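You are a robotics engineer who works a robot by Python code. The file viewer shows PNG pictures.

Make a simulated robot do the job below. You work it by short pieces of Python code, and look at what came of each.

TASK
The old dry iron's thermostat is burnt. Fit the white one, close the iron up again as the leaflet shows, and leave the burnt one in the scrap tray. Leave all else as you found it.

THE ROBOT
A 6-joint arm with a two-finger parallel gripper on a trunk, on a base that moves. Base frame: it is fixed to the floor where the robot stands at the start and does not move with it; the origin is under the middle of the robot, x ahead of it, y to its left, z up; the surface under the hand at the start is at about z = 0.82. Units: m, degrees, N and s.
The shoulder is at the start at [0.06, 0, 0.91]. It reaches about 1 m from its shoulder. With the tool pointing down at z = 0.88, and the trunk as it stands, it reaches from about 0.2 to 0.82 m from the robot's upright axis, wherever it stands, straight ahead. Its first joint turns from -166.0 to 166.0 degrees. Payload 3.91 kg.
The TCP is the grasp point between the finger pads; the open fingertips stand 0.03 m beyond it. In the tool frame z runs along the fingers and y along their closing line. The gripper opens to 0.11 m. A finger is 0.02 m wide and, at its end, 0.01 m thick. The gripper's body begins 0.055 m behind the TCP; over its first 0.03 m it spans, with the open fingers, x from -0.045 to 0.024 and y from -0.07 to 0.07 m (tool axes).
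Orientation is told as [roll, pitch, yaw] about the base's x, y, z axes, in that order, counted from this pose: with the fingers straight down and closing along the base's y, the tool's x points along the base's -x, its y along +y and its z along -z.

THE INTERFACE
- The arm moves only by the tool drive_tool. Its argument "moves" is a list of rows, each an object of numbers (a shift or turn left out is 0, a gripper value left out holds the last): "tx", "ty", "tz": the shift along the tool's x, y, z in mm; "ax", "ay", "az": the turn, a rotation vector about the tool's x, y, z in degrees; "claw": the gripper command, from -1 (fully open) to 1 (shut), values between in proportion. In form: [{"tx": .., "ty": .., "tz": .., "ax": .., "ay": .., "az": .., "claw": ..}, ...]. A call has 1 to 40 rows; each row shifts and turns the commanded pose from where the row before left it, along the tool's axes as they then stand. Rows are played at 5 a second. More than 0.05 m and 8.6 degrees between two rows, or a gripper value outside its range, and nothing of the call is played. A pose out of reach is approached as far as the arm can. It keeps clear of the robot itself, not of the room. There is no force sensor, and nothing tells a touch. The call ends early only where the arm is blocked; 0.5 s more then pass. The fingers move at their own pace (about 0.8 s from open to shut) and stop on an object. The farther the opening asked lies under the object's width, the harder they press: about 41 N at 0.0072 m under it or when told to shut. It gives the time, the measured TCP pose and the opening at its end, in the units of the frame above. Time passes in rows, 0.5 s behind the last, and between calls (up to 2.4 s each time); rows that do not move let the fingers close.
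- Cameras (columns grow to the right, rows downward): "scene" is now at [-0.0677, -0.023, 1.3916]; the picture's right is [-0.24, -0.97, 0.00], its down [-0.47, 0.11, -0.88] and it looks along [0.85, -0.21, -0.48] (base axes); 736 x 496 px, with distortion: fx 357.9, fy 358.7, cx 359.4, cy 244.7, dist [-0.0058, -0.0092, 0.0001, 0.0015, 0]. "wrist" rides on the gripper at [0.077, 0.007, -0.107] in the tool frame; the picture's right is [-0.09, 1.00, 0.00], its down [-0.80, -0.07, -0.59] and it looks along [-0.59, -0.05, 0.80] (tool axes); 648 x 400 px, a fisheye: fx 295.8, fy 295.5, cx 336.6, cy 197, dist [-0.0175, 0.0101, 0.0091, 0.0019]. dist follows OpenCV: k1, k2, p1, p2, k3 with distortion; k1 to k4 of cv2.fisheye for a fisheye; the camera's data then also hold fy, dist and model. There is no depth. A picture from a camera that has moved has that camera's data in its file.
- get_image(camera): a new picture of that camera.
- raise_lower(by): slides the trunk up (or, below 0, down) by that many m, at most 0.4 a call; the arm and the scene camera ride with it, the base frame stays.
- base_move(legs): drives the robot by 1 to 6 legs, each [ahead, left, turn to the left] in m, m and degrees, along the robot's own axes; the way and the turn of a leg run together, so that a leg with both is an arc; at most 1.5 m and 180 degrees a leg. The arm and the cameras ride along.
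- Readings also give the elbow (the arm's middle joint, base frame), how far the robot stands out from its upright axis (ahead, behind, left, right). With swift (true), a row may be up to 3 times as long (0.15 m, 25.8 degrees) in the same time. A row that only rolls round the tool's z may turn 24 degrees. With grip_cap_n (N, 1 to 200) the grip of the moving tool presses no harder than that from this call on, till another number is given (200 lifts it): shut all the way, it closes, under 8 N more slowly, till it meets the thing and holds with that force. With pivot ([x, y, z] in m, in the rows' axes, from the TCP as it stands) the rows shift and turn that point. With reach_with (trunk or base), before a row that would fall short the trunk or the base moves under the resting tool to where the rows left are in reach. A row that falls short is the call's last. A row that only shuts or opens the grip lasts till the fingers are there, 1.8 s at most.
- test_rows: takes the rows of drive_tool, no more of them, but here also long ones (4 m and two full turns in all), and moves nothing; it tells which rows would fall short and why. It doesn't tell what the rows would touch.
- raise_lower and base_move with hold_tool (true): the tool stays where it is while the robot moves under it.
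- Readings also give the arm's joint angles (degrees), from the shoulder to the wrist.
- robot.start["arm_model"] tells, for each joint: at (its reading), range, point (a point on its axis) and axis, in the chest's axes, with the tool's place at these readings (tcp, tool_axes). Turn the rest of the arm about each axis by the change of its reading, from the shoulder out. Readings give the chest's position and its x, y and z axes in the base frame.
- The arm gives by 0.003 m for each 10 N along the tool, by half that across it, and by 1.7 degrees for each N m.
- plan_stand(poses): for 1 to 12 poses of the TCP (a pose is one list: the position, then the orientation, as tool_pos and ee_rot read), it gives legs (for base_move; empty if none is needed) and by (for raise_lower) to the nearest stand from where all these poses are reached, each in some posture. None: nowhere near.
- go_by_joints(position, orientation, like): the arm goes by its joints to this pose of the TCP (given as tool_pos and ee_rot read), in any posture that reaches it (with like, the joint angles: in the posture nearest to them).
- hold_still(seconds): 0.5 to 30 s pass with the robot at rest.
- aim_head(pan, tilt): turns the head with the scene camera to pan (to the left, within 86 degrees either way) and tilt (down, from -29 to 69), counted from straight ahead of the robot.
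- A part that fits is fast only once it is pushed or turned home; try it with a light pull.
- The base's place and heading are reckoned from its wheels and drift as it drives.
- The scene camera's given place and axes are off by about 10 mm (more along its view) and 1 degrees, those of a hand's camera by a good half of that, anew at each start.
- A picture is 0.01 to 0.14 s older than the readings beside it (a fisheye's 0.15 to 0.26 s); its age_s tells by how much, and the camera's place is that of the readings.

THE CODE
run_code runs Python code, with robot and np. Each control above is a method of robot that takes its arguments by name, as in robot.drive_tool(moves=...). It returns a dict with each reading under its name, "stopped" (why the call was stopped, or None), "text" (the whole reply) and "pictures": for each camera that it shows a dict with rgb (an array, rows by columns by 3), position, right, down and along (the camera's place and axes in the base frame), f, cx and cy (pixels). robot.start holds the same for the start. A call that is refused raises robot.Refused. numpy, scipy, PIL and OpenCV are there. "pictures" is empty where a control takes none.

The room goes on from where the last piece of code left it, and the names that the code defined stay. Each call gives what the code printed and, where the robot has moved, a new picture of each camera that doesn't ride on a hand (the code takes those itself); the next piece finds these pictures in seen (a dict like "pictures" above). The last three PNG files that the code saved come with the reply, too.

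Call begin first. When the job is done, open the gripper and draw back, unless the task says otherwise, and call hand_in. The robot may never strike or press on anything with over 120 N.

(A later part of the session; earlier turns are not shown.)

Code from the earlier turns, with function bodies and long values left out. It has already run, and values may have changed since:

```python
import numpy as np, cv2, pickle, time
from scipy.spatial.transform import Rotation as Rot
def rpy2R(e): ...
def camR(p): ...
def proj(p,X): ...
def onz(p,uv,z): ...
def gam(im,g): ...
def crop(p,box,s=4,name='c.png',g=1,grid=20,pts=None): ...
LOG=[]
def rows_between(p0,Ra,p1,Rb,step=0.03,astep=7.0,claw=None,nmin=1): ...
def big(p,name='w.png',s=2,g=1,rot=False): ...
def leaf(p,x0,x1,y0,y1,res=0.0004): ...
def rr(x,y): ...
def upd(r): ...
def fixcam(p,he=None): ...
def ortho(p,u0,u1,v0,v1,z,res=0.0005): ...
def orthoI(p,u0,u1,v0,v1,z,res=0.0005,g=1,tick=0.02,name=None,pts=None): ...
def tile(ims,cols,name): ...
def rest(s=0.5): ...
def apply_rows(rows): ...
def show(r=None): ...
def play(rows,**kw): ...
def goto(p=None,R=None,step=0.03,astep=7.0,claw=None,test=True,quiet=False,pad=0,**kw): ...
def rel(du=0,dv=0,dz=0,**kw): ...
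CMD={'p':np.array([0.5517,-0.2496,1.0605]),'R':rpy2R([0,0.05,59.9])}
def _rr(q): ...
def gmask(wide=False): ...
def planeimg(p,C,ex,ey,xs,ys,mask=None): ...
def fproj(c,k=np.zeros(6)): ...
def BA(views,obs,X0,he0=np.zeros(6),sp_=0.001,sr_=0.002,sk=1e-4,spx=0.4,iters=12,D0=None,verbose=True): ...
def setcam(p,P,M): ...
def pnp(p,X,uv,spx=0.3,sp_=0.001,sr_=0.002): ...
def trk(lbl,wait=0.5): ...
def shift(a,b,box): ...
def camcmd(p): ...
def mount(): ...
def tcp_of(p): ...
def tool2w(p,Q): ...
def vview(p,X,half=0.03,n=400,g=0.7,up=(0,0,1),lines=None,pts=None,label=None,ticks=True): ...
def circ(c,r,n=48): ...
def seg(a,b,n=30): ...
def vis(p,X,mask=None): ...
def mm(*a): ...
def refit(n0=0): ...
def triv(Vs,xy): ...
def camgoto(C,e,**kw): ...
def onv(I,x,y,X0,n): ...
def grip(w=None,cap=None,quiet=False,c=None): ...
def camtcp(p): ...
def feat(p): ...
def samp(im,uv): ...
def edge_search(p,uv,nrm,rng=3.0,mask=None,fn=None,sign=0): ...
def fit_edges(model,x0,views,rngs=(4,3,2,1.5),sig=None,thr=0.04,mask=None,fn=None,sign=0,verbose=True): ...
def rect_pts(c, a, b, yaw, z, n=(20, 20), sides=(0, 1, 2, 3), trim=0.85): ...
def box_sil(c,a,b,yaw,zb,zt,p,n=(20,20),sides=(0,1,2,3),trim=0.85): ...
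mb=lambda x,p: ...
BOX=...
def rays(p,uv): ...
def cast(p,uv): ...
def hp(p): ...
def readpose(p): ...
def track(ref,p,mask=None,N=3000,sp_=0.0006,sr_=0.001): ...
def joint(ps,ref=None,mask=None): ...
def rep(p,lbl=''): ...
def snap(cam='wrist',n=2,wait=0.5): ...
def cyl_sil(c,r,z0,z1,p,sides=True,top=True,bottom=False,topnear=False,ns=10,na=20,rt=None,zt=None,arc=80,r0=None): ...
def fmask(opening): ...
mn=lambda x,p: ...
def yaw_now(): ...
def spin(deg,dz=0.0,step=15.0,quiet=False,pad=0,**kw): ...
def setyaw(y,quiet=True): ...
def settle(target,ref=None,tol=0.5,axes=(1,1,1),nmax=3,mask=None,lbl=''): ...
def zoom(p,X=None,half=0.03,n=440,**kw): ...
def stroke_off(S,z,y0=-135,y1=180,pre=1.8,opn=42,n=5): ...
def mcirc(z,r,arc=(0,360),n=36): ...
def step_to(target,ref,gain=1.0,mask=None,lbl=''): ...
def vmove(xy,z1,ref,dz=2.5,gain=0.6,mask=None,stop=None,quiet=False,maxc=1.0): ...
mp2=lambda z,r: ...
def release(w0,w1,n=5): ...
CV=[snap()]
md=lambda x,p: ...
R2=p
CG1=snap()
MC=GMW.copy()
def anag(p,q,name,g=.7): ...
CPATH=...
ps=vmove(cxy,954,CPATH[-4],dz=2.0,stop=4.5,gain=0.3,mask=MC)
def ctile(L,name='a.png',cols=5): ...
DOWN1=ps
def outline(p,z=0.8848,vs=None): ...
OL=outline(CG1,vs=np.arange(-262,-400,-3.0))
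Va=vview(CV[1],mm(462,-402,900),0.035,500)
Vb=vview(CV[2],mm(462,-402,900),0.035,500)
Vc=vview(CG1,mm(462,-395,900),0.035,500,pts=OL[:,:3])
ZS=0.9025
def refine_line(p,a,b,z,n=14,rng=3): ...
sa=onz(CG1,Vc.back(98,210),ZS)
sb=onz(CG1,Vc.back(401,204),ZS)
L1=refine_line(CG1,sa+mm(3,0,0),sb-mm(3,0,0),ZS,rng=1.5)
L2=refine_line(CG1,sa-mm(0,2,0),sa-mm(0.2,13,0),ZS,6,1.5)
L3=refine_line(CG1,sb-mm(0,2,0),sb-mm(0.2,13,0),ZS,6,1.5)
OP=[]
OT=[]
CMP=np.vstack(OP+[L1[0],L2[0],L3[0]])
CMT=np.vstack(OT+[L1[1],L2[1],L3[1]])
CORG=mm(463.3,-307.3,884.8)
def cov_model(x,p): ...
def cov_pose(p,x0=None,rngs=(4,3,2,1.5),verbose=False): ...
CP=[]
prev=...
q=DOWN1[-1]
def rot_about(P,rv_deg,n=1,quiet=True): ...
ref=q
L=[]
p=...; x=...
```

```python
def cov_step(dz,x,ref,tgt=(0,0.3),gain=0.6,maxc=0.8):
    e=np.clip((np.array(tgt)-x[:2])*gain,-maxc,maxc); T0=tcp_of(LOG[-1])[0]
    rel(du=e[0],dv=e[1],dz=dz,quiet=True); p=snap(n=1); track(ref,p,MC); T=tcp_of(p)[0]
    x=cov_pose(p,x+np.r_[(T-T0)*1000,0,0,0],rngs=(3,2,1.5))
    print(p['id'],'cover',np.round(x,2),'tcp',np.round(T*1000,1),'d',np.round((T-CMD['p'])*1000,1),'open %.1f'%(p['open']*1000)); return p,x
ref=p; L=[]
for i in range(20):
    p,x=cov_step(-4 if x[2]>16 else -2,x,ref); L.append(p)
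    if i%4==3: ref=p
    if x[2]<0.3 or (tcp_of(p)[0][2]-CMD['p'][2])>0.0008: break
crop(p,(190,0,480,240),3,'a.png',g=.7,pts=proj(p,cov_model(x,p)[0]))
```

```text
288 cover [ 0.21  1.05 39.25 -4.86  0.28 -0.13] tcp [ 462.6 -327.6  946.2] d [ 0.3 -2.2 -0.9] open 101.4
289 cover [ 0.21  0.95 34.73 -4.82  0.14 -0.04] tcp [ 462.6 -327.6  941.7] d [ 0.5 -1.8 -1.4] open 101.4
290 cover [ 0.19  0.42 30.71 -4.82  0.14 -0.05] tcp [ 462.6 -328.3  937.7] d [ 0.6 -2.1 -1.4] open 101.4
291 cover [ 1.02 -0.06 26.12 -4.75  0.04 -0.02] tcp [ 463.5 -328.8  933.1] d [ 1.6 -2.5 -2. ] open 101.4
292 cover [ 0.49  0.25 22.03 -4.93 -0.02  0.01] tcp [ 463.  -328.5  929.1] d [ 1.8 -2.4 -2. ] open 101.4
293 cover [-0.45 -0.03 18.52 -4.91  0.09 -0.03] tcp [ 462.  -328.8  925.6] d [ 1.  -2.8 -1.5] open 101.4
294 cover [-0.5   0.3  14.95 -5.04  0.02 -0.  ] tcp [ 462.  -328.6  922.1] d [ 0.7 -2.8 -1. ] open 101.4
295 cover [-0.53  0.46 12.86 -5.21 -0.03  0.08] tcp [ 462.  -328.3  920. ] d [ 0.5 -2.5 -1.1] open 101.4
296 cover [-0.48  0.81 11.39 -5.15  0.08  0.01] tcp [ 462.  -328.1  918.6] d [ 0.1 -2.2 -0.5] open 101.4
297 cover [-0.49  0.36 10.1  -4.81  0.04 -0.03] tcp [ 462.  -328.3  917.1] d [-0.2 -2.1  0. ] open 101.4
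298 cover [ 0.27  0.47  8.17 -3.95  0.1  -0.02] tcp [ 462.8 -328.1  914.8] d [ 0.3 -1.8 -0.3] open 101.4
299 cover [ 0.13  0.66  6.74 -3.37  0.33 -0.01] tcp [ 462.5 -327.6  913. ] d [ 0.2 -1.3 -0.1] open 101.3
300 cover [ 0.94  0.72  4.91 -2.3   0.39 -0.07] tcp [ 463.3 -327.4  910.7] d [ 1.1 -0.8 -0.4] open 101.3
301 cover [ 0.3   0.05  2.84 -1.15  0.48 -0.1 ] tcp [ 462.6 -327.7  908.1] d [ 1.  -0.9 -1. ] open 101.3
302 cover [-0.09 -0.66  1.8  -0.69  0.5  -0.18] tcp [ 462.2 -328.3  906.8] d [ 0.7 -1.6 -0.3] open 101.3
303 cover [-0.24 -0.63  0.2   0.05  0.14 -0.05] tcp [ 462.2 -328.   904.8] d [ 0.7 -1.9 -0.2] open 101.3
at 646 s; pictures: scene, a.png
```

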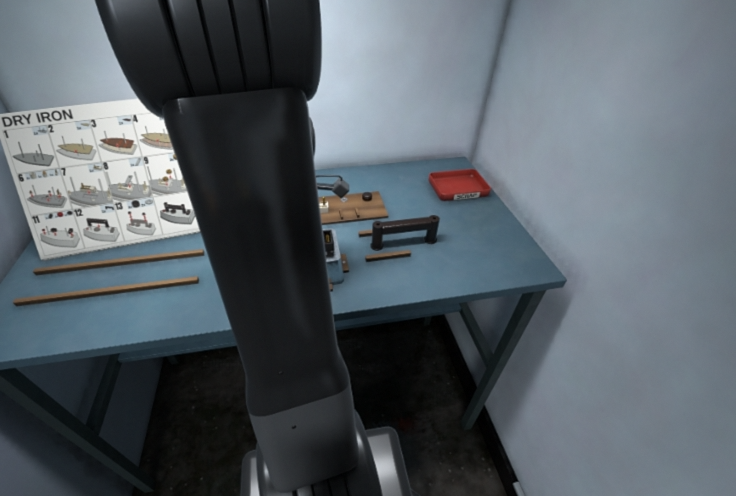

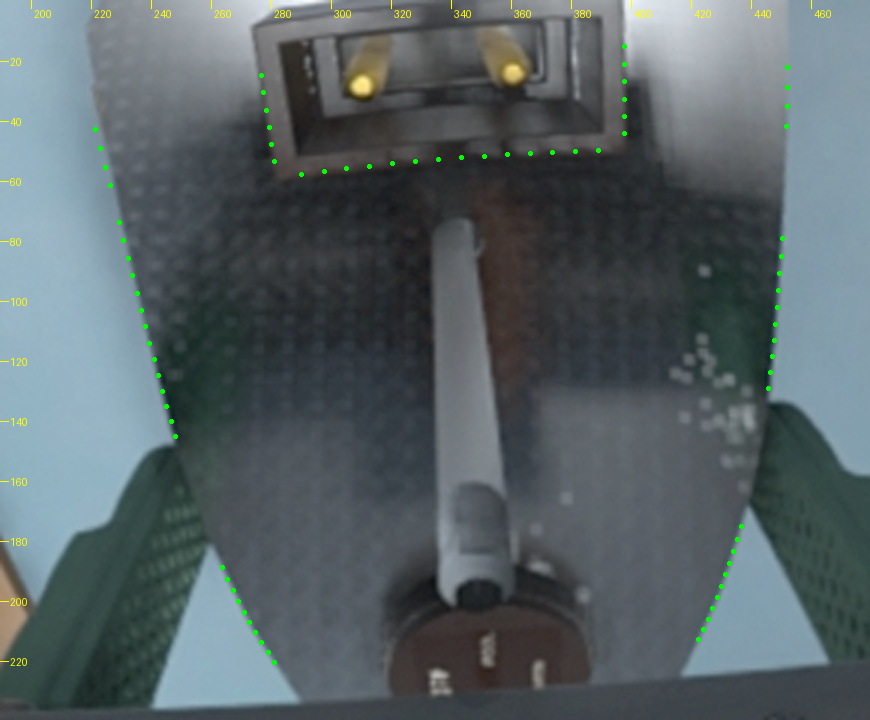

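```python
release(97,110,4); rel(dz=22,step=0.008); goto(mm(461.6,-303.5,927),(0,0,89.2),step=0.008,astep=2)
p=snap(); track(R2,p); rep(p); R3=p
Cc=np.array([462.8,-305.0])
p=settle(mm(*Cc,922),R3,tol=0.5); ps=vmove(Cc,905,R3,dz=4.5,stop=2); p=settle(mm(*Cc,905),R3,tol=0.4); 
CG2a=p; track(CG1,p,MC); rep(p); x=cov_pose(p,np.zeros(6),verbose=True)
grip(0); CG2=snap(); track(CG1,CG2,MC); rep(CG2); x=cov_pose(CG2,x,verbose=True)
crop(CG2,(190,0,480,240),3,'a.png',g=.7,pts=proj(CG2,cov_model(x,CG2)[0]))
```

```text
t 647.5 cmd [ 461.5 -326.1  905.1] [ 0.1 -6.8 89.2] err [ 2.  -0.5 -1.3] [0. 0. 0.] open 109.6 q7 -86.0 
t 648.6 cmd [ 461.5 -326.1  927.1] [ 0.1 -6.8 89.2] err [ 0.9 -0.2 -1.2] [0. 0. 0.] open 109.6 q7 -85.5 
t 650.0 cmd [ 461.6 -303.5  927. ] [-0.   0.  89.2] err [ 0.7 -0.8 -1.7] [-0.1 -0.4  0. ] open 109.6 q7 -75.4 
 cmd [ 461.6 -303.5  927. ] true [ 462.54 -304.74  925.22] d [ 0.94 -1.24 -1.78] rot [-0.29  0.01 89.24] vs read [0.7 0.2 0.3] sd [0.07 0.11 0.03] open 109.6
 cmd [ 462.8 -304.5  923.5] true [ 462.55 -304.78  922.22] d [-0.21 -0.31 -1.28] rot [-0.28 -0.   89.24] vs read [ 0.4 -0.1  0.9] sd [0.05 0.07 0.02] open 109.6
cmd z 919.2 true [ 463.17 -304.57  917.71] d [ 0.3  0.  -1.5] lag -0.2 rot [-0.3 -0.  89.2] open 109.6
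cmd z 914.9 true [ 462.84 -305.66  914.02] d [ 0.2 -0.8 -0.9] lag 0.4 rot [-0.2 -0.  89.3] open 109.6
cmd z 910.6 true [ 463.54 -305.6   909.57] d [ 0.9 -1.1 -1. ] lag 0.3 rot [-0.2 -0.  89.3] open 109.6
cmd z 906.3 true [ 463.08 -304.86  905.8 ] d [ 0.9 -0.7 -0.5] lag 0.8 rot [-0.2 -0.  89.3] open 109.6
 cmd [ 461.6 -304.3  905.2] true [ 461.87 -304.8   904.49] d [ 0.25 -0.52 -0.69] rot [-0.19 -0.03 89.29] vs read [ 0.6 -0.5  0.8] sd [0.07 0.11 0.02] open 109.6
 cmd [ 461.6 -304.3  905.2] true [ 462.   -304.48  904.47] d [ 0.39 -0.2  -0.72] rot [-0.16  0.   89.24] vs read [ 0.7 -0.1  0.8] sd [0.06 0.12 0.02] open 109.6
fit [ 0.44 -2.26  0.76  1.07  0.26 -0.15] sd [0.7  1.76 0.52 0.68 1.89 0.13] n/med [(39, 0.24)]
t 662.3 cmd [ 461.6 -304.3  905.2] [-0.   0.  89.2] err [ 1.6 -0.2 -1.6] [-0.1 -0.4  0. ] open 99.6 q7 -75.4 
 cmd [ 461.6 -304.3  905.2] true [ 462.22 -304.32  904.  ] d [ 0.6  -0.04 -1.18] rot [-0.17  0.05 89.25] vs read [1.  0.6 0.6] sd [0.06 0.11 0.02] open 99.6
fit [-0.3  -0.96  0.61  0.55 -0.06  0.09] sd [0.71 1.63 0.49 0.62 1.89 0.15] n/med [(33, 0.2)]
at 663 s; pictures: scene, a.png
```

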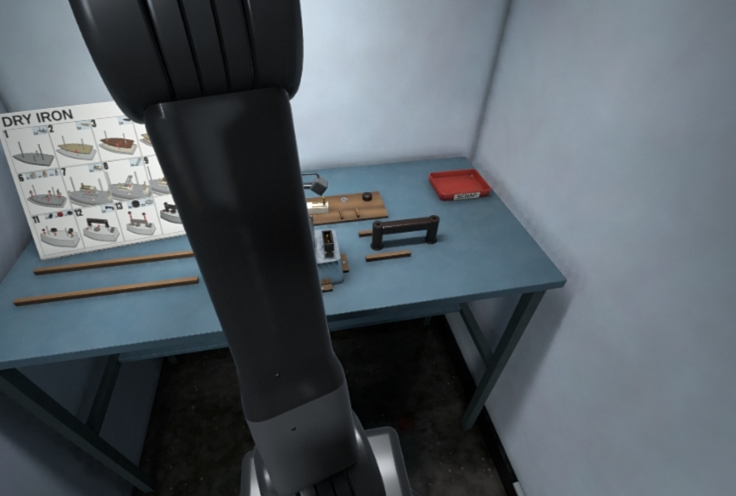

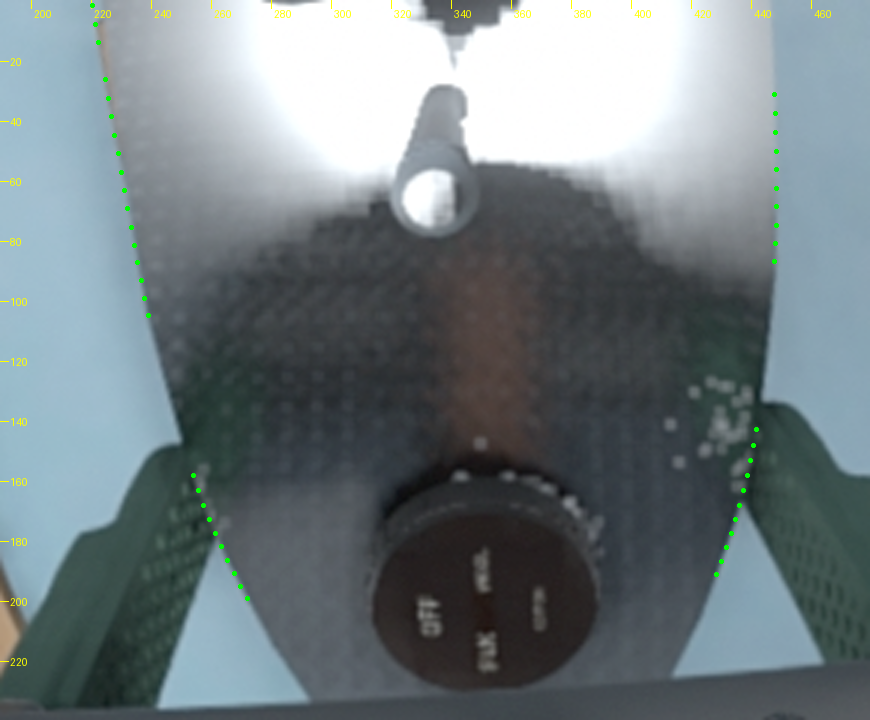

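```python
def outline2(p,z=0.8848,vs=None):
    P=[]; m=fmask(p['open'])
    for v in vs:
        for s in (1,-1):
            hw=np.interp(-v,[220,240,260,280,300,320,340,370,400],[19.5,29.5,37.5,43.5,47.5,49.3,49.8,49,47.6]); X=mm(462.9+(v+324)*0.011+s*hw,v,z*1000)
            uv=proj(p,X); n=proj(p,X+mm(s,0,0))-uv; n/=np.linalg.norm(n)
            d,g,ok=edge_search(p,uv,n,4,m)
            if ok[0] and g[0]>0.08 and 3<uv[0,1]: P.append(np.r_[onz(p,uv[0]+d[0]*n[0],z),s])
    return np.array(P)
OL2=outline2(CG2,vs=np.arange(-236,-362,-2.0)); OP=[];OT=[]
for s in (1,-1):
    Q=OL2[OL2[:,3]==s]; co=np.polyfit(Q[:,1]+0.33,Q[:,0],3); ok=np.abs(np.polyval(co,Q[:,1]+.33)-Q[:,0])<0.0005; Q=Q[ok]; co=np.polyfit(Q[:,1]+0.33,Q[:,0],3); print(len(Q),np.abs(np.polyval(co,Q[:,1]+.33)-Q[:,0]).max())
    OP.append(np.c_[np.polyval(co,Q[:,1]+.33),Q[:,1],Q[:,2]]); OT.append(np.c_[np.polyval(np.polyder(co),Q[:,1]+.33),np.ones(len(Q)),np.zeros(len(Q))])
CMP=np.vstack(OP); CMT=np.vstack(OT)
TXT=np.array([onz(CG2,q,0.8925) for q in [(333,205),(351,190),(352,216),(369,202)]]); print(TXT)
def patch_find(ref,Xref,p,Xcur,Rcur=np.eye(3),h=0.007,s=0.003,res=0.00015):
    xs=np.arange(-h,h,res); xl=np.arange(-h-s,h+s,res)
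    a,_=planeimg(ref,Xref,np.array([1.,0,0]),np.array([0,1.,0]),xs,xs); b,_=planeimg(p,Xcur,Rcur[:,0],Rcur[:,1],xl,xl)
    f=lambda im: im-cv2.GaussianBlur(im,(0,0),12)
    r=cv2.matchTemplate(f(b),f(a),cv2.TM_CCOEFF_NORMED); j,i=np.unravel_index(r.argmax(),r.shape)
    return proj(p,Xcur+Rcur[:,0]*(xl[i]-xs[0])+Rcur[:,1]*(xl[j]-xs[0]))[0],r.max()
def cov_pose(p,x0,rngs=(4,3,2,1.5),verbose=False,sig=np.array([3,3,3,4,1.,2])):
    x=np.array(x0,float); m=fmask(p['open'])
    def tf(x,Q): return (Q-CORG)@Rot.from_euler('xyz',x[3:6],degrees=True).as_matrix().T+CORG+x[:3]/1000
    for rng in rngs:
        Xm,Tm=cov_model(x,p); uv=proj(p,Xm); t=proj(p,Xm+1e-4*Tm)-uv; t/=np.linalg.norm(t,axis=1)[:,None]; n=np.stack([t[:,1],-t[:,0]],1)
        s,g,ok=edge_search(p,uv,n,rng,m); ok&=g>0.06; q=uv+n*s[:,None]
        Rc=Rot.from_euler('xyz',x[3:6],degrees=True).as_matrix()
        F=[patch_find(CG2,X,p,Y,Rc) for X,Y in zip(TXT,tf(x,TXT))]; k=np.array([f[1]>0.5 for f in F]); fq=np.array([f[0] for f in F])
        res=lambda y: np.r_[((proj(p,cov_model(y,p)[0])-q)*n).sum(1)[ok],2*(proj(p,tf(y,TXT))-fq)[k].ravel()]
        for it in range(4):
            r=res(x); w=1/np.sqrt(1+(r/max(0.4,rng/5))**2)/0.3
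            J=np.stack([(res(x+np.eye(6)[a]*0.01)-r)/0.01*w for a in range(6)],1); H=J.T@J+np.diag(1/sig**2); x=x-np.linalg.solve(H,J.T@(r*w)+(x-x0)/sig**2)
    if verbose: print(np.round(x,2),'sd',np.round(np.sqrt(np.diag(np.linalg.inv(H))),2),ok.sum(),k.sum(),np.median(np.abs(res(x))))
    return x
x=cov_pose(CG2,np.zeros(6),verbose=True)
ref=CG2; CP2=[(CG2,x)]
for i in range(8):
    p,x=cov_step(2.5,x,ref,tgt=(0,0)); CP2.append((p,x))
    if i%4==3: ref=p
    if abs(x[3])>1.5: break
```

```text
36 0.00028903746971120636
34 0.0002619720496762068
[[ 0.4727 -0.2848  0.8925]
 [ 0.4624 -0.2937  0.8925]
 [ 0.463  -0.2761  0.8925]
 [ 0.4533 -0.2849  0.8925]]
[ 0.    0.   -0.    0.    0.02  0.01] sd [0.03 0.09 0.07 0.1  0.1  0.05] 70 4 0.1195249895890314
318 cover [ 0.01  0.17  0.72  0.08  0.13 -0.02] tcp [ 462.3 -304.1  904.7] d [ 0.6  0.1 -3. ] open 99.6
319 cover [-0.05  0.47  3.19  0.07  0.1  -0.02] tcp [ 462.2 -303.9  907.2] d [ 0.6  0.5 -3. ] open 99.6
320 cover [-0.14 -0.26  6.37  0.03  0.02 -0.04] tcp [ 462.1 -304.6  910.4] d [ 0.5  0.1 -2.3] open 99.6
321 cover [-0.15 -0.19  8.53 -0.04  0.04 -0.03] tcp [ 462.1 -304.5  912.6] d [ 0.4 -0.  -2.6] open 99.6
322 cover [-0.23 -0.62 11.65 -0.07 -0.02 -0.05] tcp [ 462.  -305.   915.7] d [ 0.2 -0.6 -2. ] open 99.5
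323 cover [ 0.46  0.46 14.46 -0.08  0.02 -0.08] tcp [ 462.7 -303.9  918.5] d [ 0.8  0.1 -1.7] open 99.5
324 cover [-0.3  -0.31 17.67 -0.04 -0.01 -0.07] tcp [ 461.9 -304.7  921.7] d [ 0.3 -0.4 -0.9] open 99.5
325 cover [-0.31  0.16 19.22 -0.03 -0.07 -0.08] tcp [ 461.9 -304.2  923.3] d [ 0.1 -0.1 -1.9] open 99.5
at 671 s; pictures: scene
```

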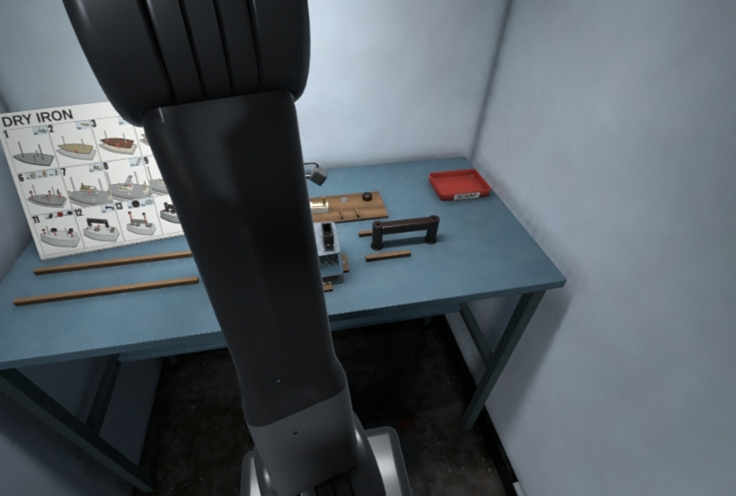

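```python
mst=mcirc(956.6,3.0,(75,285),24)
def studtop(p,x0): return fit_edges(mst,x0,[p],rngs=(3,2,1.5),sig=[1,1],mask=fmask(p['open']),verbose=False)
ST0=studtop(CG2,[462.6,-370.3]); print('top',ST0,'base',onz(CG2,(338,33),0.8848)*1000)
for q,xx in CP2: print(q['id'],studtop(q,ST0)-ST0)
for i in range(16):
    ds=studtop(LOG[-1],ST0)-ST0 if x[2]<66 else ds
    p,x=cov_step(4 if x[2]<60 else 2.5,x,ref,tgt=ds); CP2.append((p,x)); print('   stud drift',np.round(ds,2))
    if i%4==3: ref=p
    if abs(x[3])>1.2 or x[2]>76: break
tile([vview(q,mm(*ST0,956.6),0.008,200,lines=[circ(mm(*ST0,956.6),0.003,24)]) for q,_ in CP2[::2]+CP2[-1:]],7,'b.png')
```

```text
top [ 462.7624 -370.2432] base [ 461.7638 -371.2154  884.8   ]
317 [-0.0039 -0.0052]
318 [-0.0253  0.0937]
319 [-0.4262 -0.5848]
320 [-0.5366 -0.5246]
321 [-0.5174 -0.5651]
322 [-0.686  -0.3893]
323 [-0.472   0.1744]
324 [-0.8811 -0.4485]
325 [-0.8383 -0.3786]
326 cover [-0.4   0.46 23.9   0.   -0.1  -0.06] tcp [ 461.8 -303.9  928. ] d [ 0.3  0.5 -1.2] open 99.5
   stud drift [-0.84 -0.38]
327 cover [-0.49 -0.16 27.38  0.03 -0.18 -0.08] tcp [ 461.7 -304.5  931.4] d [ 0.4  0.6 -1.7] open 99.5
   stud drift [-0.7  -0.74]
328 cover [-0.49 -0.26 30.65 -1.41 -0.07 -0.08] tcp [ 461.7 -305.1  935. ] d [ 0.6  0.3 -2.1] open 99.5
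   stud drift [-0.9  -0.53]
at 674 s; pictures: scene, b.png
```

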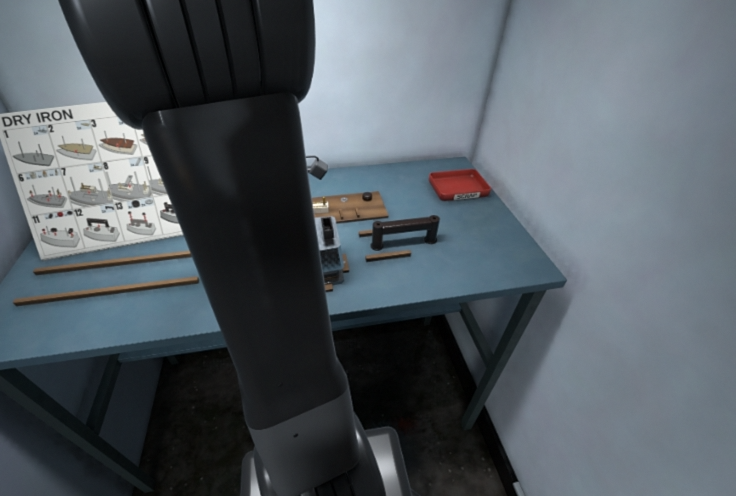

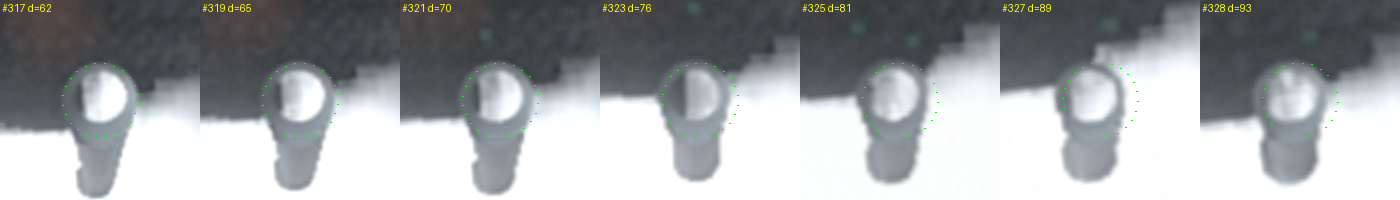

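```python
def cov_step(dz,x,ref,tgt=(0,0.3),gain=0.6,maxc=0.8):
    e=np.clip((np.array(tgt)-x[:2])*gain,-maxc,maxc); T0=tcp_of(LOG[-1])[0]
    rel(du=e[0],dv=e[1],dz=dz,quiet=True); p=snap(n=1); track(ref,p,MC); T=tcp_of(p)[0]
    x=cov_pose(p,x+np.r_[(T-T0)*1000,0,0,0],rngs=(3,2,1.5))
    print(p['id'],'cover',np.round(x,2),'tcp',np.round(T*1000,1),'d',np.round((T-CMD['p'])*1000,1),'open %.1f'%(p['open']*1000)); return p,x
p,x=cov_step(0,x,ref,tgt=(-0.3,0.7),gain=1,maxc=1.2); ref=p
for i in range(20):
    x3=x[3]; p,x=cov_step(2.5,x,ref,tgt=(-0.3,0.7),gain=0.5); CP2.append((p,x))
    if i%5==4: ref=p
    if abs(x[3]-x3)>0.5 or x[2]>77: break
def holeview(q,xx,half=0.008,n=200):
    H=(mm(462.3,-370.6,884.8)-CORG)@Rot.from_euler('xyz',xx[3:6],degrees=True).as_matrix().T+CORG+xx[:3]/1000
    return vview(q,H,half,n,g=1.3,up=(0,1,0),lines=[circ(H,0.004,24)])
tile([holeview(q,xx) for q,xx in CP2[-21:]],7,'b.png')
```

```text
329 cover [-0.45  0.07 31.16 -1.42 -0.06 -0.11] tcp [ 461.7 -304.7  935.5] d [ 0.4 -0.3 -1.6] open 99.5
330 cover [-0.42  1.24 33.83 -1.2   0.01 -0.1 ] tcp [ 461.8 -303.5  938.2] d [ 0.4  0.6 -1.5] open 99.5
331 cover [-0.45  1.18 35.07 -1.06  0.   -0.08] tcp [ 461.7 -303.4  939.4] d [ 0.3  0.9 -2.8] open 99.5
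332 cover [-0.01  0.4  37.67 -1.03  0.03 -0.12] tcp [ 462.2 -304.3  942. ] d [ 0.6  0.3 -2.7] open 99.5
333 cover [-0.54  0.27 40.86 -1.04  0.01 -0.11] tcp [ 461.6 -304.4  945.2] d [ 0.2  0.1 -2. ] open 99.5
334 cover [ 0.42  0.15 43.32 -1.05  0.04 -0.12] tcp [ 462.6 -304.4  947.6] d [ 1.1 -0.2 -2.1] open 99.5
335 cover [-0.48  0.88 45.93 -1.02  0.05 -0.1 ] tcp [ 461.7 -303.8  950.3] d [ 0.5  0.2 -1.9] open 99.5
336 cover [-0.53  0.1  48.25 -0.96  0.01 -0.1 ] tcp [ 461.6 -304.6  952.6] d [ 0.4 -0.5 -2.1] open 99.5
337 cover [-0.39  0.78 51.43 -0.96  0.07 -0.14] tcp [ 461.7 -303.9  955.8] d [ 0.4 -0.1 -1.4] open 99.5
338 cover [ 0.31  1.28 53.98 -0.97  0.08 -0.15] tcp [ 462.4 -303.3  958.3] d [ 1.   0.5 -1.4] open 99.5
339 cover [-0.47  1.13 56.69 -0.95  0.01 -0.16] tcp [ 461.6 -303.5  961. ] d [ 0.6  0.6 -1.2] open 99.5
340 cover [-0.63  0.36 59.61 -0.96 -0.07 -0.12] tcp [ 461.5 -304.3  963.9] d [ 0.3  0.  -0.8] open 99.5
341 cover [-0.71  0.09 60.81 -0.97 -0.09 -0.11] tcp [ 461.4 -304.6  965.1] d [ 0.1 -0.4 -2.1] open 99.5
342 cover [-0.66  0.12 62.84 -1.14 -0.08 -0.15] tcp [ 461.5 -304.6  967.2] d [-0.1 -0.7 -2.5] open 99.5
343 cover [-0.82  0.31 66.4  -1.17 -0.13 -0.19] tcp [ 461.3 -304.3  970.8] d [-0.4 -0.8 -1.4] open 99.5
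344 cover [-0.07  0.67 68.85 -1.18 -0.11 -0.18] tcp [ 462.1 -304.1  973.2] d [ 0.1 -0.7 -1.4] open 99.5
345 cover [-0.54  1.1  71.5  -1.14 -0.05 -0.16] tcp [ 461.6 -303.6  975.9] d [-0.3 -0.2 -1.3] open 99.5
346 cover [-0.81  1.42 73.3  -1.14 -0.13 -0.13] tcp [ 461.3 -303.3  977.7] d [-0.7  0.2 -2. ] open 99.5
347 cover [ 0.    0.18 76.03 -1.14 -0.1  -0.17] tcp [ 462.2 -304.5  980.4] d [-0.1 -0.6 -1.8] open 99.5
348 cover [ 0.08  0.97 78.48 -1.21 -0.14 -0.21] tcp [ 462.2 -303.8  982.9] d [ 0.2 -0.1 -1.8] open 99.5
at 695 s; pictures: scene, b.png
```

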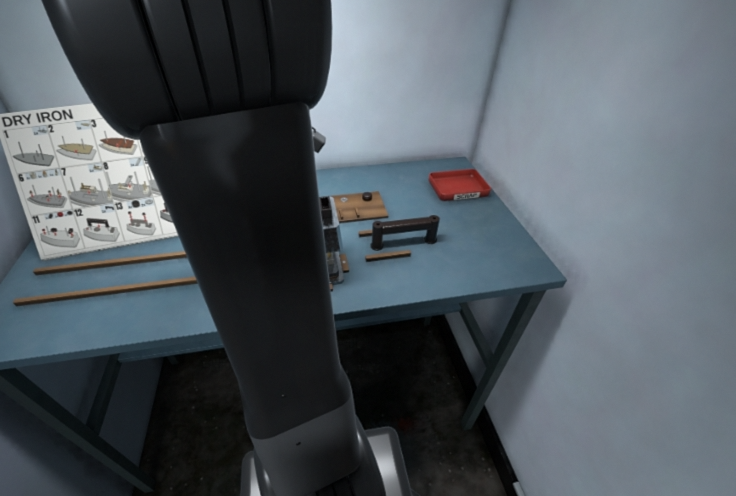

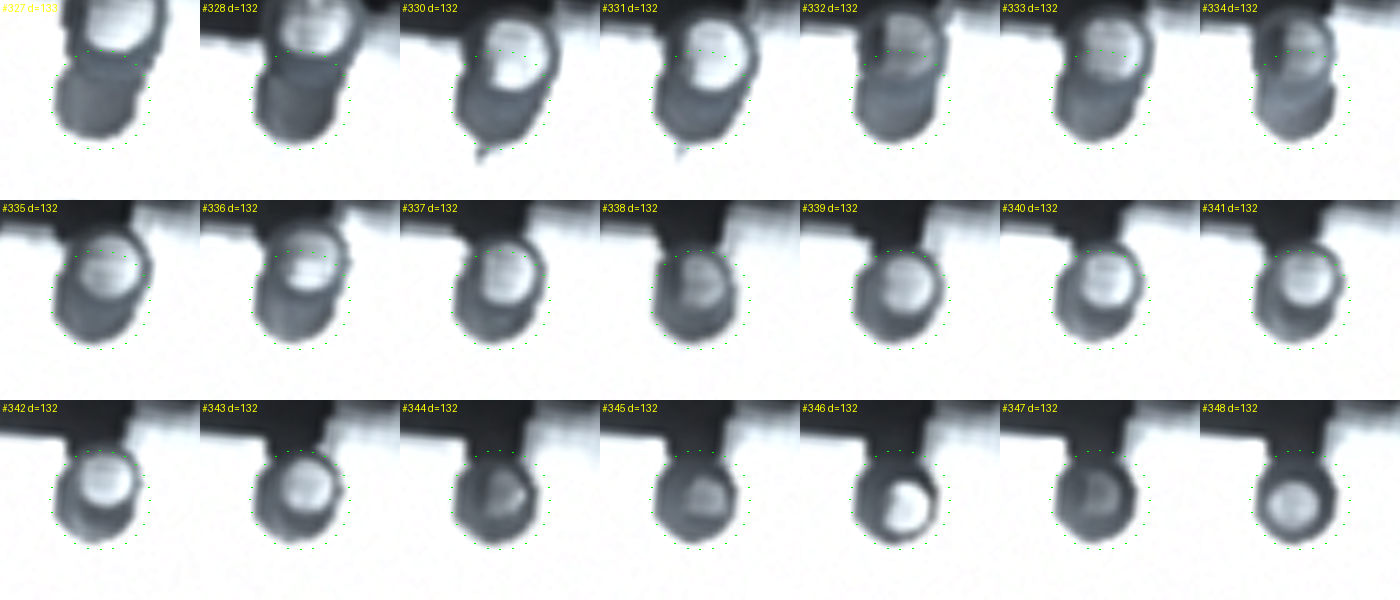

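```python
ref=p
for i in range(7):
    p,x=cov_step(10.5,x,ref,tgt=(0,0.7),gain=0.5); CP2.append((p,x)); ref=p if i%2 else ref
sc=snap('scene'); big(p,'a.png',rot=True,g=.7)
```

```text
349 cover [ 0.56  0.26 89.05 -1.2  -0.1  -0.2 ] tcp [ 462.7 -304.4  993.4] d [ 0.7 -0.7 -1.7] open 99.5
350 cover [-0.81  1.16 98.3  -1.2  -0.18 -0.22] tcp [ 461.4 -303.6 1002.7] d [-0.4 -0.  -3. ] open 99.5
351 cover [  0.35   0.56 109.52  -1.16  -0.08  -0.22] tcp [ 462.5 -304.1 1013.9] d [ 0.3 -0.3 -2.3] open 99.5
352 cover [ -0.19   1.59 120.05  -1.12  -0.13  -0.14] tcp [ 461.9 -303.2 1024.5] d [-0.1  0.5 -2.2] open 99.5
353 cover [  0.41   1.72 130.36  -1.24  -0.14  -0.14] tcp [ 462.6 -303.  1034.7] d [ 0.5  1.1 -2.5] open 99.5
354 cover [  0.36   0.86 141.42  -1.18  -0.15  -0.12] tcp [ 462.5 -303.8 1045.8] d [ 0.6  0.9 -1.9] open 99.5
355 cover [  0.53  -0.09 152.3   -1.25  -0.09  -0.09] tcp [ 462.7 -304.8 1056.6] d [ 1.  -0.  -1.6] open 99.5
at 704 s; pictures: scene, a.png
```

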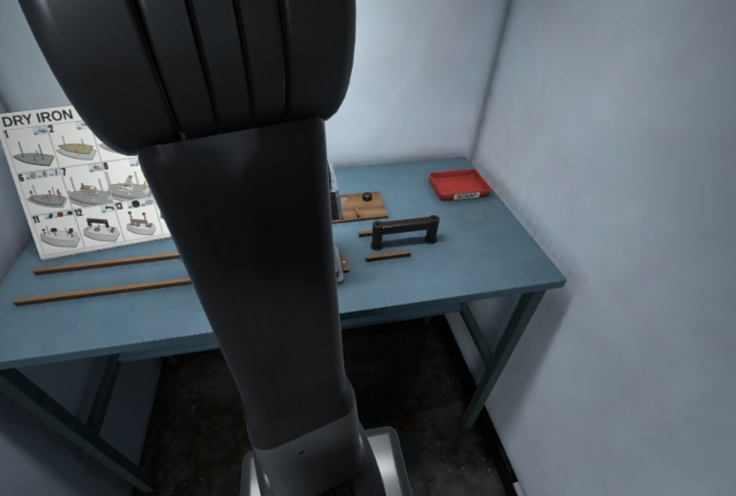

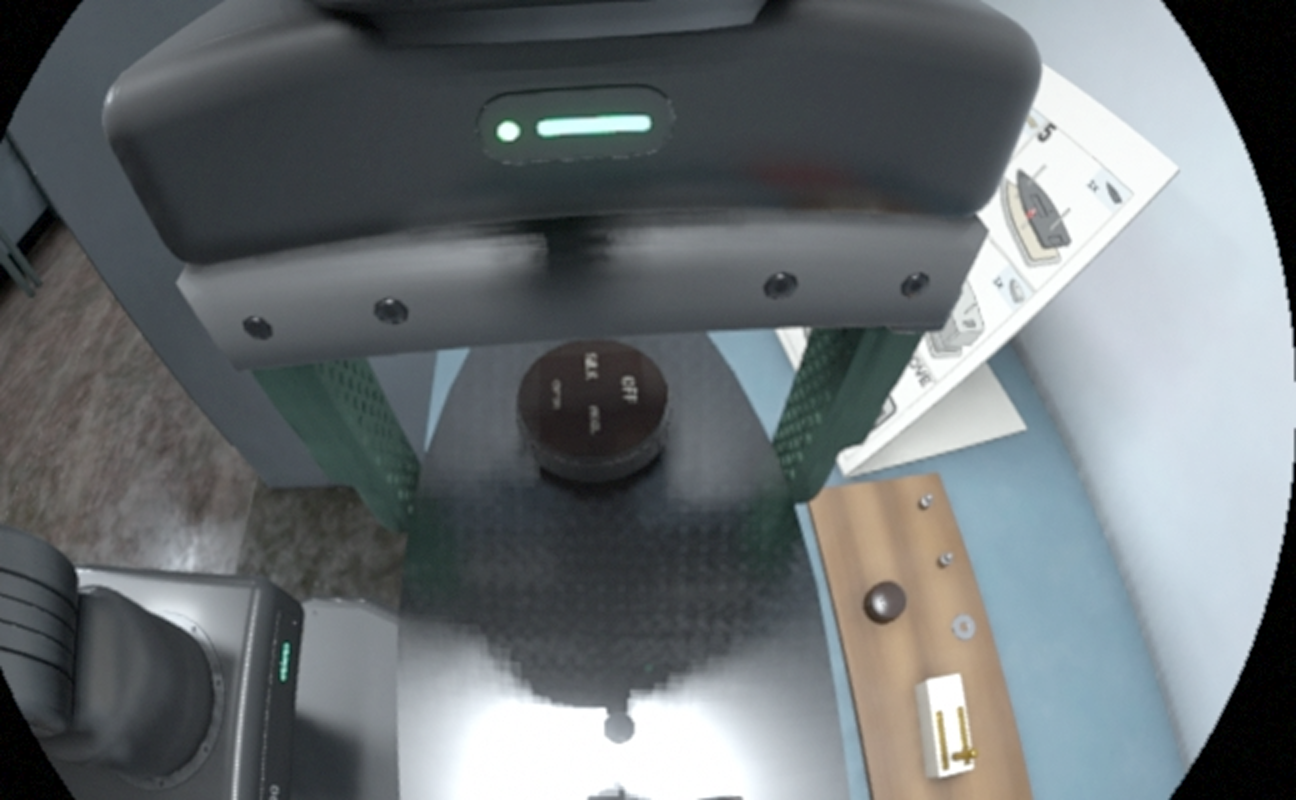

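```python
def smooth(p,R=None,vmax=0.015,quiet=False):
    """straight move with soft start and stop"""
    p=np.asarray(p,float); R=CMD['R'] if R is None else (rpy2R(R) if np.ndim(R)==1 else R)
    L=np.linalg.norm(p-CMD['p']); rv=Rot.from_matrix(CMD['R'].T@R).as_rotvec()
    n=int(max(3,np.ceil(1.5*L/vmax),np.ceil(1.5*np.degrees(np.linalg.norm(rv))/6)))
    t=np.linspace(0,1,n+1); s=3*t**2-2*t**3; rows=[]; p0=CMD['p']; Ra=CMD['R']
    for a,b in zip(s[:-1],s[1:]):
        rows+=rows_between(p0+(p-p0)*a,Ra@Rot.from_rotvec(rv*a).as_matrix(),p0+(p-p0)*b,Ra@Rot.from_rotvec(rv*b).as_matrix(),0.05,8.5)
    t=robot.test_rows(moves=rows_between(p0,Ra,p,R,0.05,8.5))['text']
    if 'every row is in reach' not in t: print(t); raise RuntimeError('reach')
    play(rows)
    if not quiet: show()
PC=np.array([510.,8.])
smooth(mm(*PC,1062),vmax=0.02); smooth(mm(*PC,925),vmax=0.015); Q0=snap()
def relpose(p,x=None):
    T,R=tcp_of(p); q=dict(p); setcam(q,CG2['position'],camR(CG2)); return cov_pose(q,np.zeros(6) if x is None else x)
xr=relpose(Q0,np.array([0,0,0,-1.2,0,0])); print(xr); big(Q0,'a.png',rot=True,g=.7)
```

```text
t 709.8 cmd [ 510.    8. 1062.] [-0.   0.  89.2] err [ 0.8  0.2 -2.9] [-0.  -0.2 -0.1] open 98.3 q7 -45.6 
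t 712.9 cmd [510.   8. 925.] [-0.   0.  89.2] err [ 1.4 -0.  -3.1] [-0.  -0.2 -0.1] open 98.3 q7 -45.6 
[-0.2164 -5.3185 -3.9715  1.2969 -0.571  -0.0687]
at 713 s; pictures: scene, a.png
```

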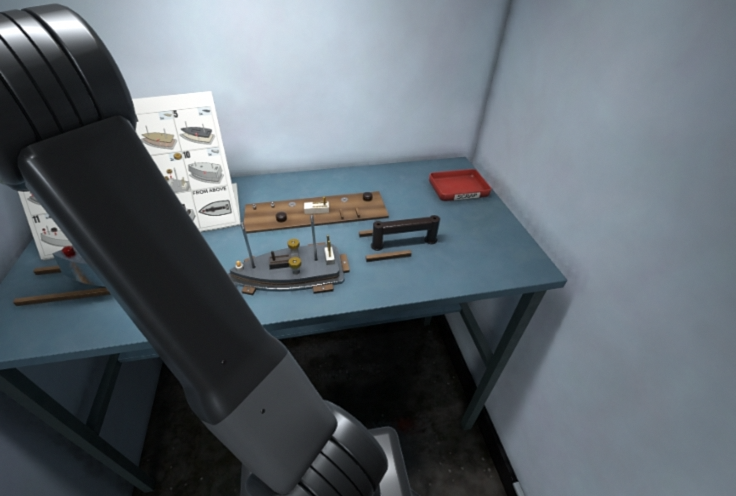

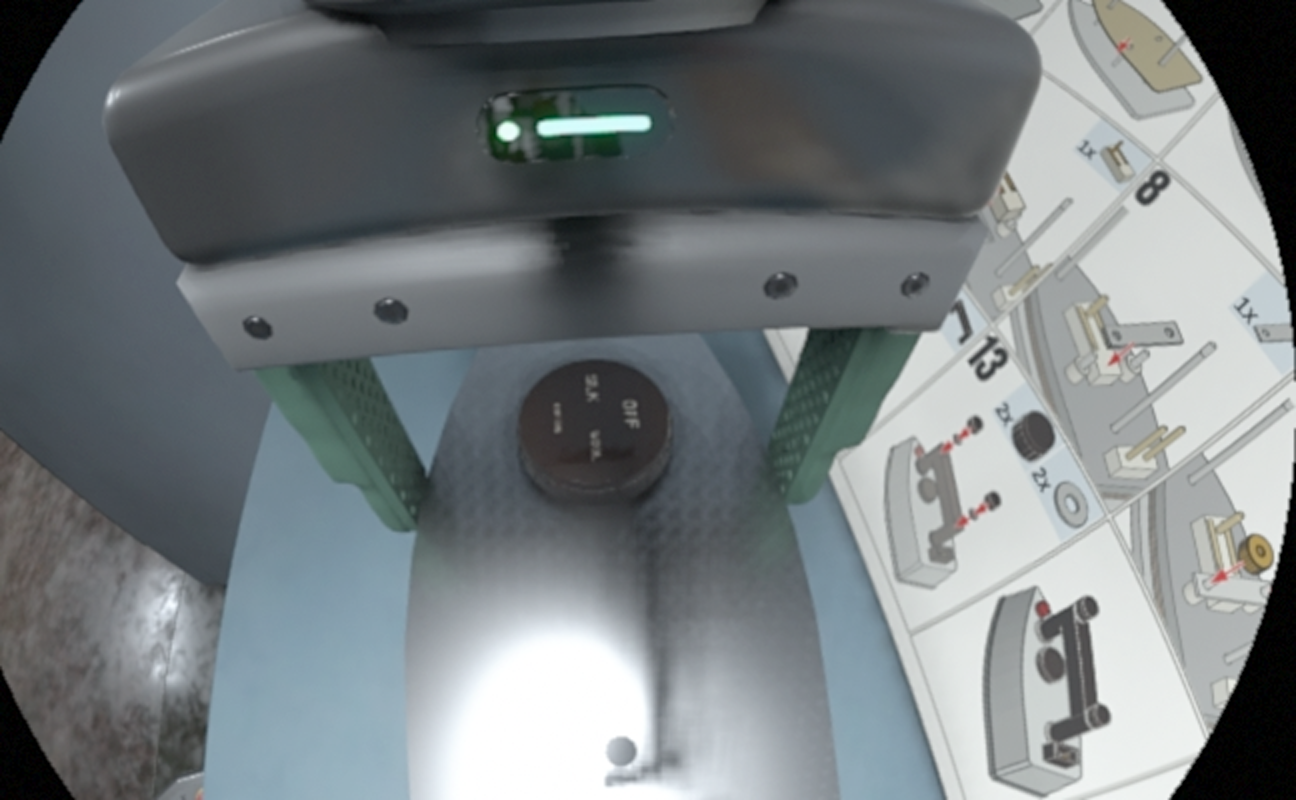

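```python
L=[]
for i in range(10):
    rel(dz=-2.0,quiet=True); p=snap(n=1); track(Q0,p,MC); xr=relpose(p,xr); T=tcp_of(p)[0]; L.append(p)
    print('cmd z %.1f'%(CMD['p'][2]*1000),np.round(T*1000,1),np.round((T-CMD['p'])*1000,1),'rel',np.round(xr,1),'open',p['open'])
    if (T[2]-CMD['p'][2])*1000>0.3: break
big(p,'a.png',rot=True,g=.7)
```

```text
cmd z 923.0 [511.    7.  920.8] [ 1.  -1.  -2.2] rel [-0.2 -5.6 -3.9  1.5 -0.6 -0. ] open 0.0983
cmd z 921.0 [510.8   7.3 918.5] [ 0.8 -0.7 -2.5] rel [-0.2 -5.6 -3.9  1.6 -0.7 -0. ] open 0.0983
cmd z 919.0 [510.5   7.4 916.5] [ 0.5 -0.6 -2.5] rel [-0.2 -5.7 -3.9  1.6 -0.5 -0. ] open 0.0983
cmd z 917.0 [510.3   7.5 914.6] [ 0.3 -0.5 -2.4] rel [-0.2 -5.5 -3.9  1.5 -0.6 -0.1] open 0.0983
cmd z 915.0 [511.1   7.5 912.9] [ 1.1 -0.5 -2.1] rel [-0.2 -5.5 -4.   1.3 -0.6 -0.1] open 0.0983
cmd z 913.0 [510.8   7.6 911.1] [ 0.8 -0.4 -1.9] rel [-0.2 -5.1 -4.1  0.3 -0.6 -0.1] open 0.0983
cmd z 911.0 [510.9   7.6 911.1] [ 0.9 -0.4  0.1] rel [-0.2 -5.  -4.1  0.3 -0.6 -0. ] open 0.0983
cmd z 909.0 [510.6   7.7 911. ] [ 0.6 -0.3  2. ] rel [-0.2 -5.2 -4.1  0.3 -0.5 -0.1] open 0.0983
at 722 s; pictures: scene, a.png
```

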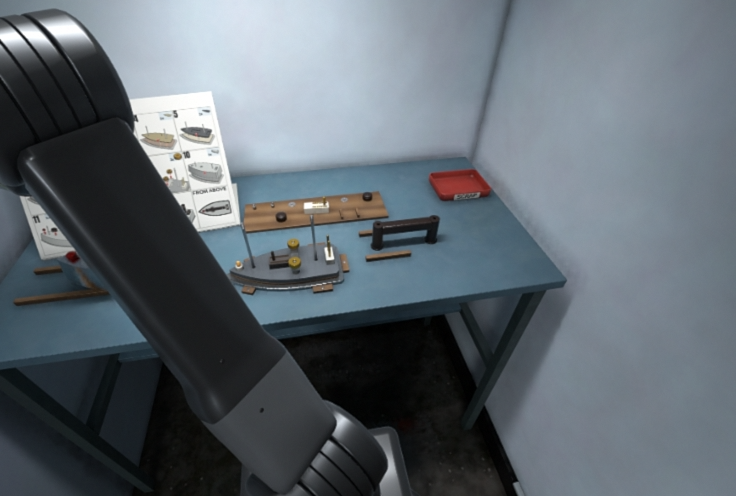

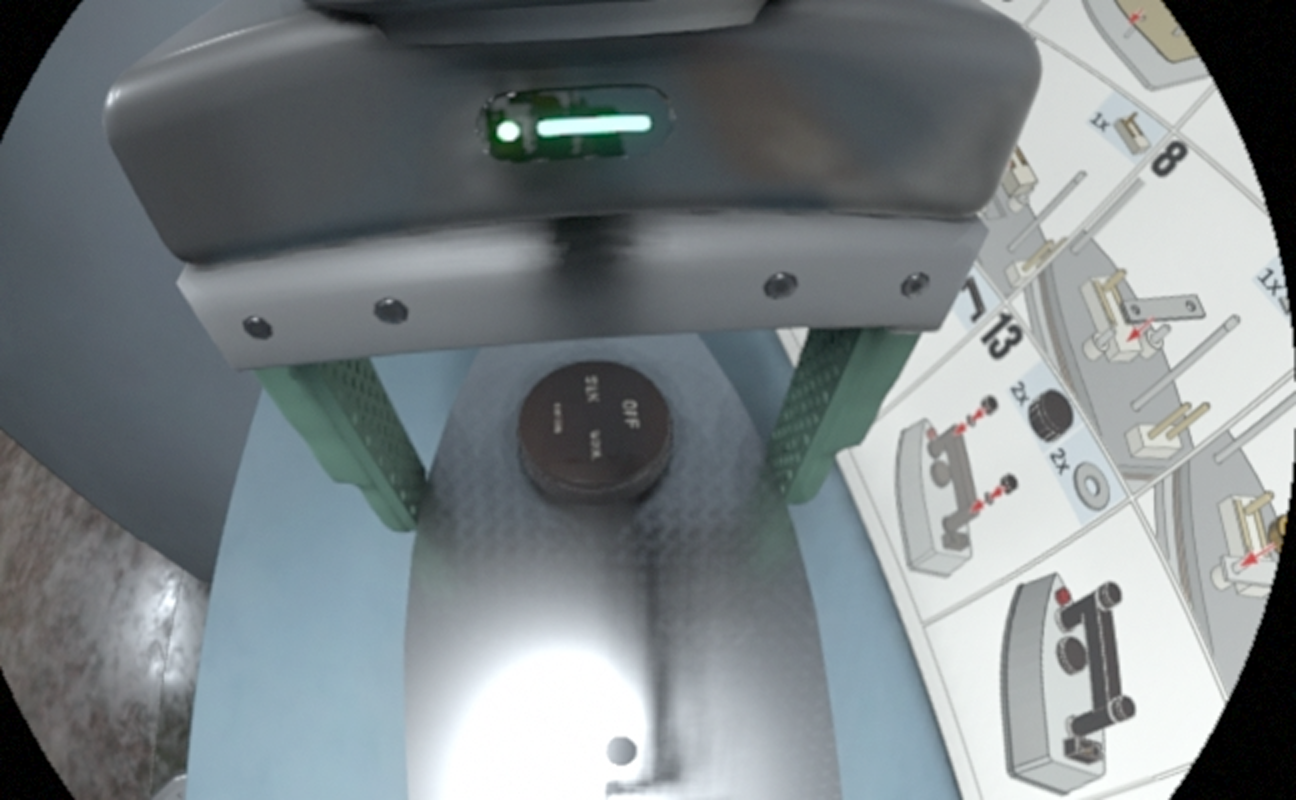

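```python
rel(dz=2.5,quiet=True); release(94,110,5); CREL=snap(); track(Q0,CREL,MC); rep(CREL); CRELcmd=CMD['p'].copy()
goto(mm(*PC,945),step=0.01); CREL2=snap(); goto(mm(*PC,1010))
BOX['cover']=(mm(450,-118,819),mm(570,135,908),False)
BOX['iron']=(mm(404,-425,819),mm(522,-178,868),False)
goto(mm(463,-300,1010),(0,0,89.2)); IV=[snap()]
setyaw(0); IV.append(snap()); setyaw(-90); IV.append(snap())
goto(mm(463,-320,1000),(0,0,-90)); setyaw(-130); IV.append(snap()); setyaw(0); goto(mm(480,-315,995),(0,0,0)); IV.append(snap(n=3))
tile([gam(q['rgb'],.7)[::-1,::-1] for q in [CREL2]+IV],2,'a.png')
tile([orthoI(q,0.41,0.52,-0.43,-0.18,0.86,res=0.00025,tick=0.01,g=0.7) for q in (IV[0],IV[4],IV[2])],1,'b.png')
```

```text
t 723.6 cmd [510.    8.  911.5] [-0.   0.  89.2] err [ 0.7  0.7 -1.7] [-0.2  0.  -0.1] open 109.9 q7 -45.6 
 cmd [510.    8.  911.5] true [510.44   8.08 909.81] d [ 0.44  0.08 -1.69] rot [-0.02  0.21 89.18] vs read [-0.5 -0.2 -0.2] sd [0.03 0.05 0.02] open 109.9
t 725.4 cmd [510.   8. 945.] [-0.   0.  89.2] err [ 0.4  0.9 -1.4] [-0.2  0.  -0.1] open 109.9 q7 -45.6 
t 726.8 cmd [ 510.    8. 1010.] [-0.   0.  89.2] err [ 1.5  1.2 -1.8] [-0.2 -0.1 -0.1] open 109.9 q7 -45.7 
t 729.6 cmd [ 463. -300. 1010.] [-0.   0.  89.2] err [-0.1 -0.  -4.3] [-0.1  0.  -0.1] open 109.9 q7 -75.0 
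t 734.8 cmd [ 463. -320. 1000.] [ -0.   0. -90.] err [-2.4 -1.1 -2.3] [-0.1 -0.1  0. ] open 109.9 q7 101.4 
t 739.3 cmd [ 480. -315.  995.] [ 0.  0. -0.] err [ 2.6 -1.9 -4.3] [ 0.1 -0.1 -0.1] open 109.9 q7 11.4
at 740 s; pictures: scene, a.png, b.png
```

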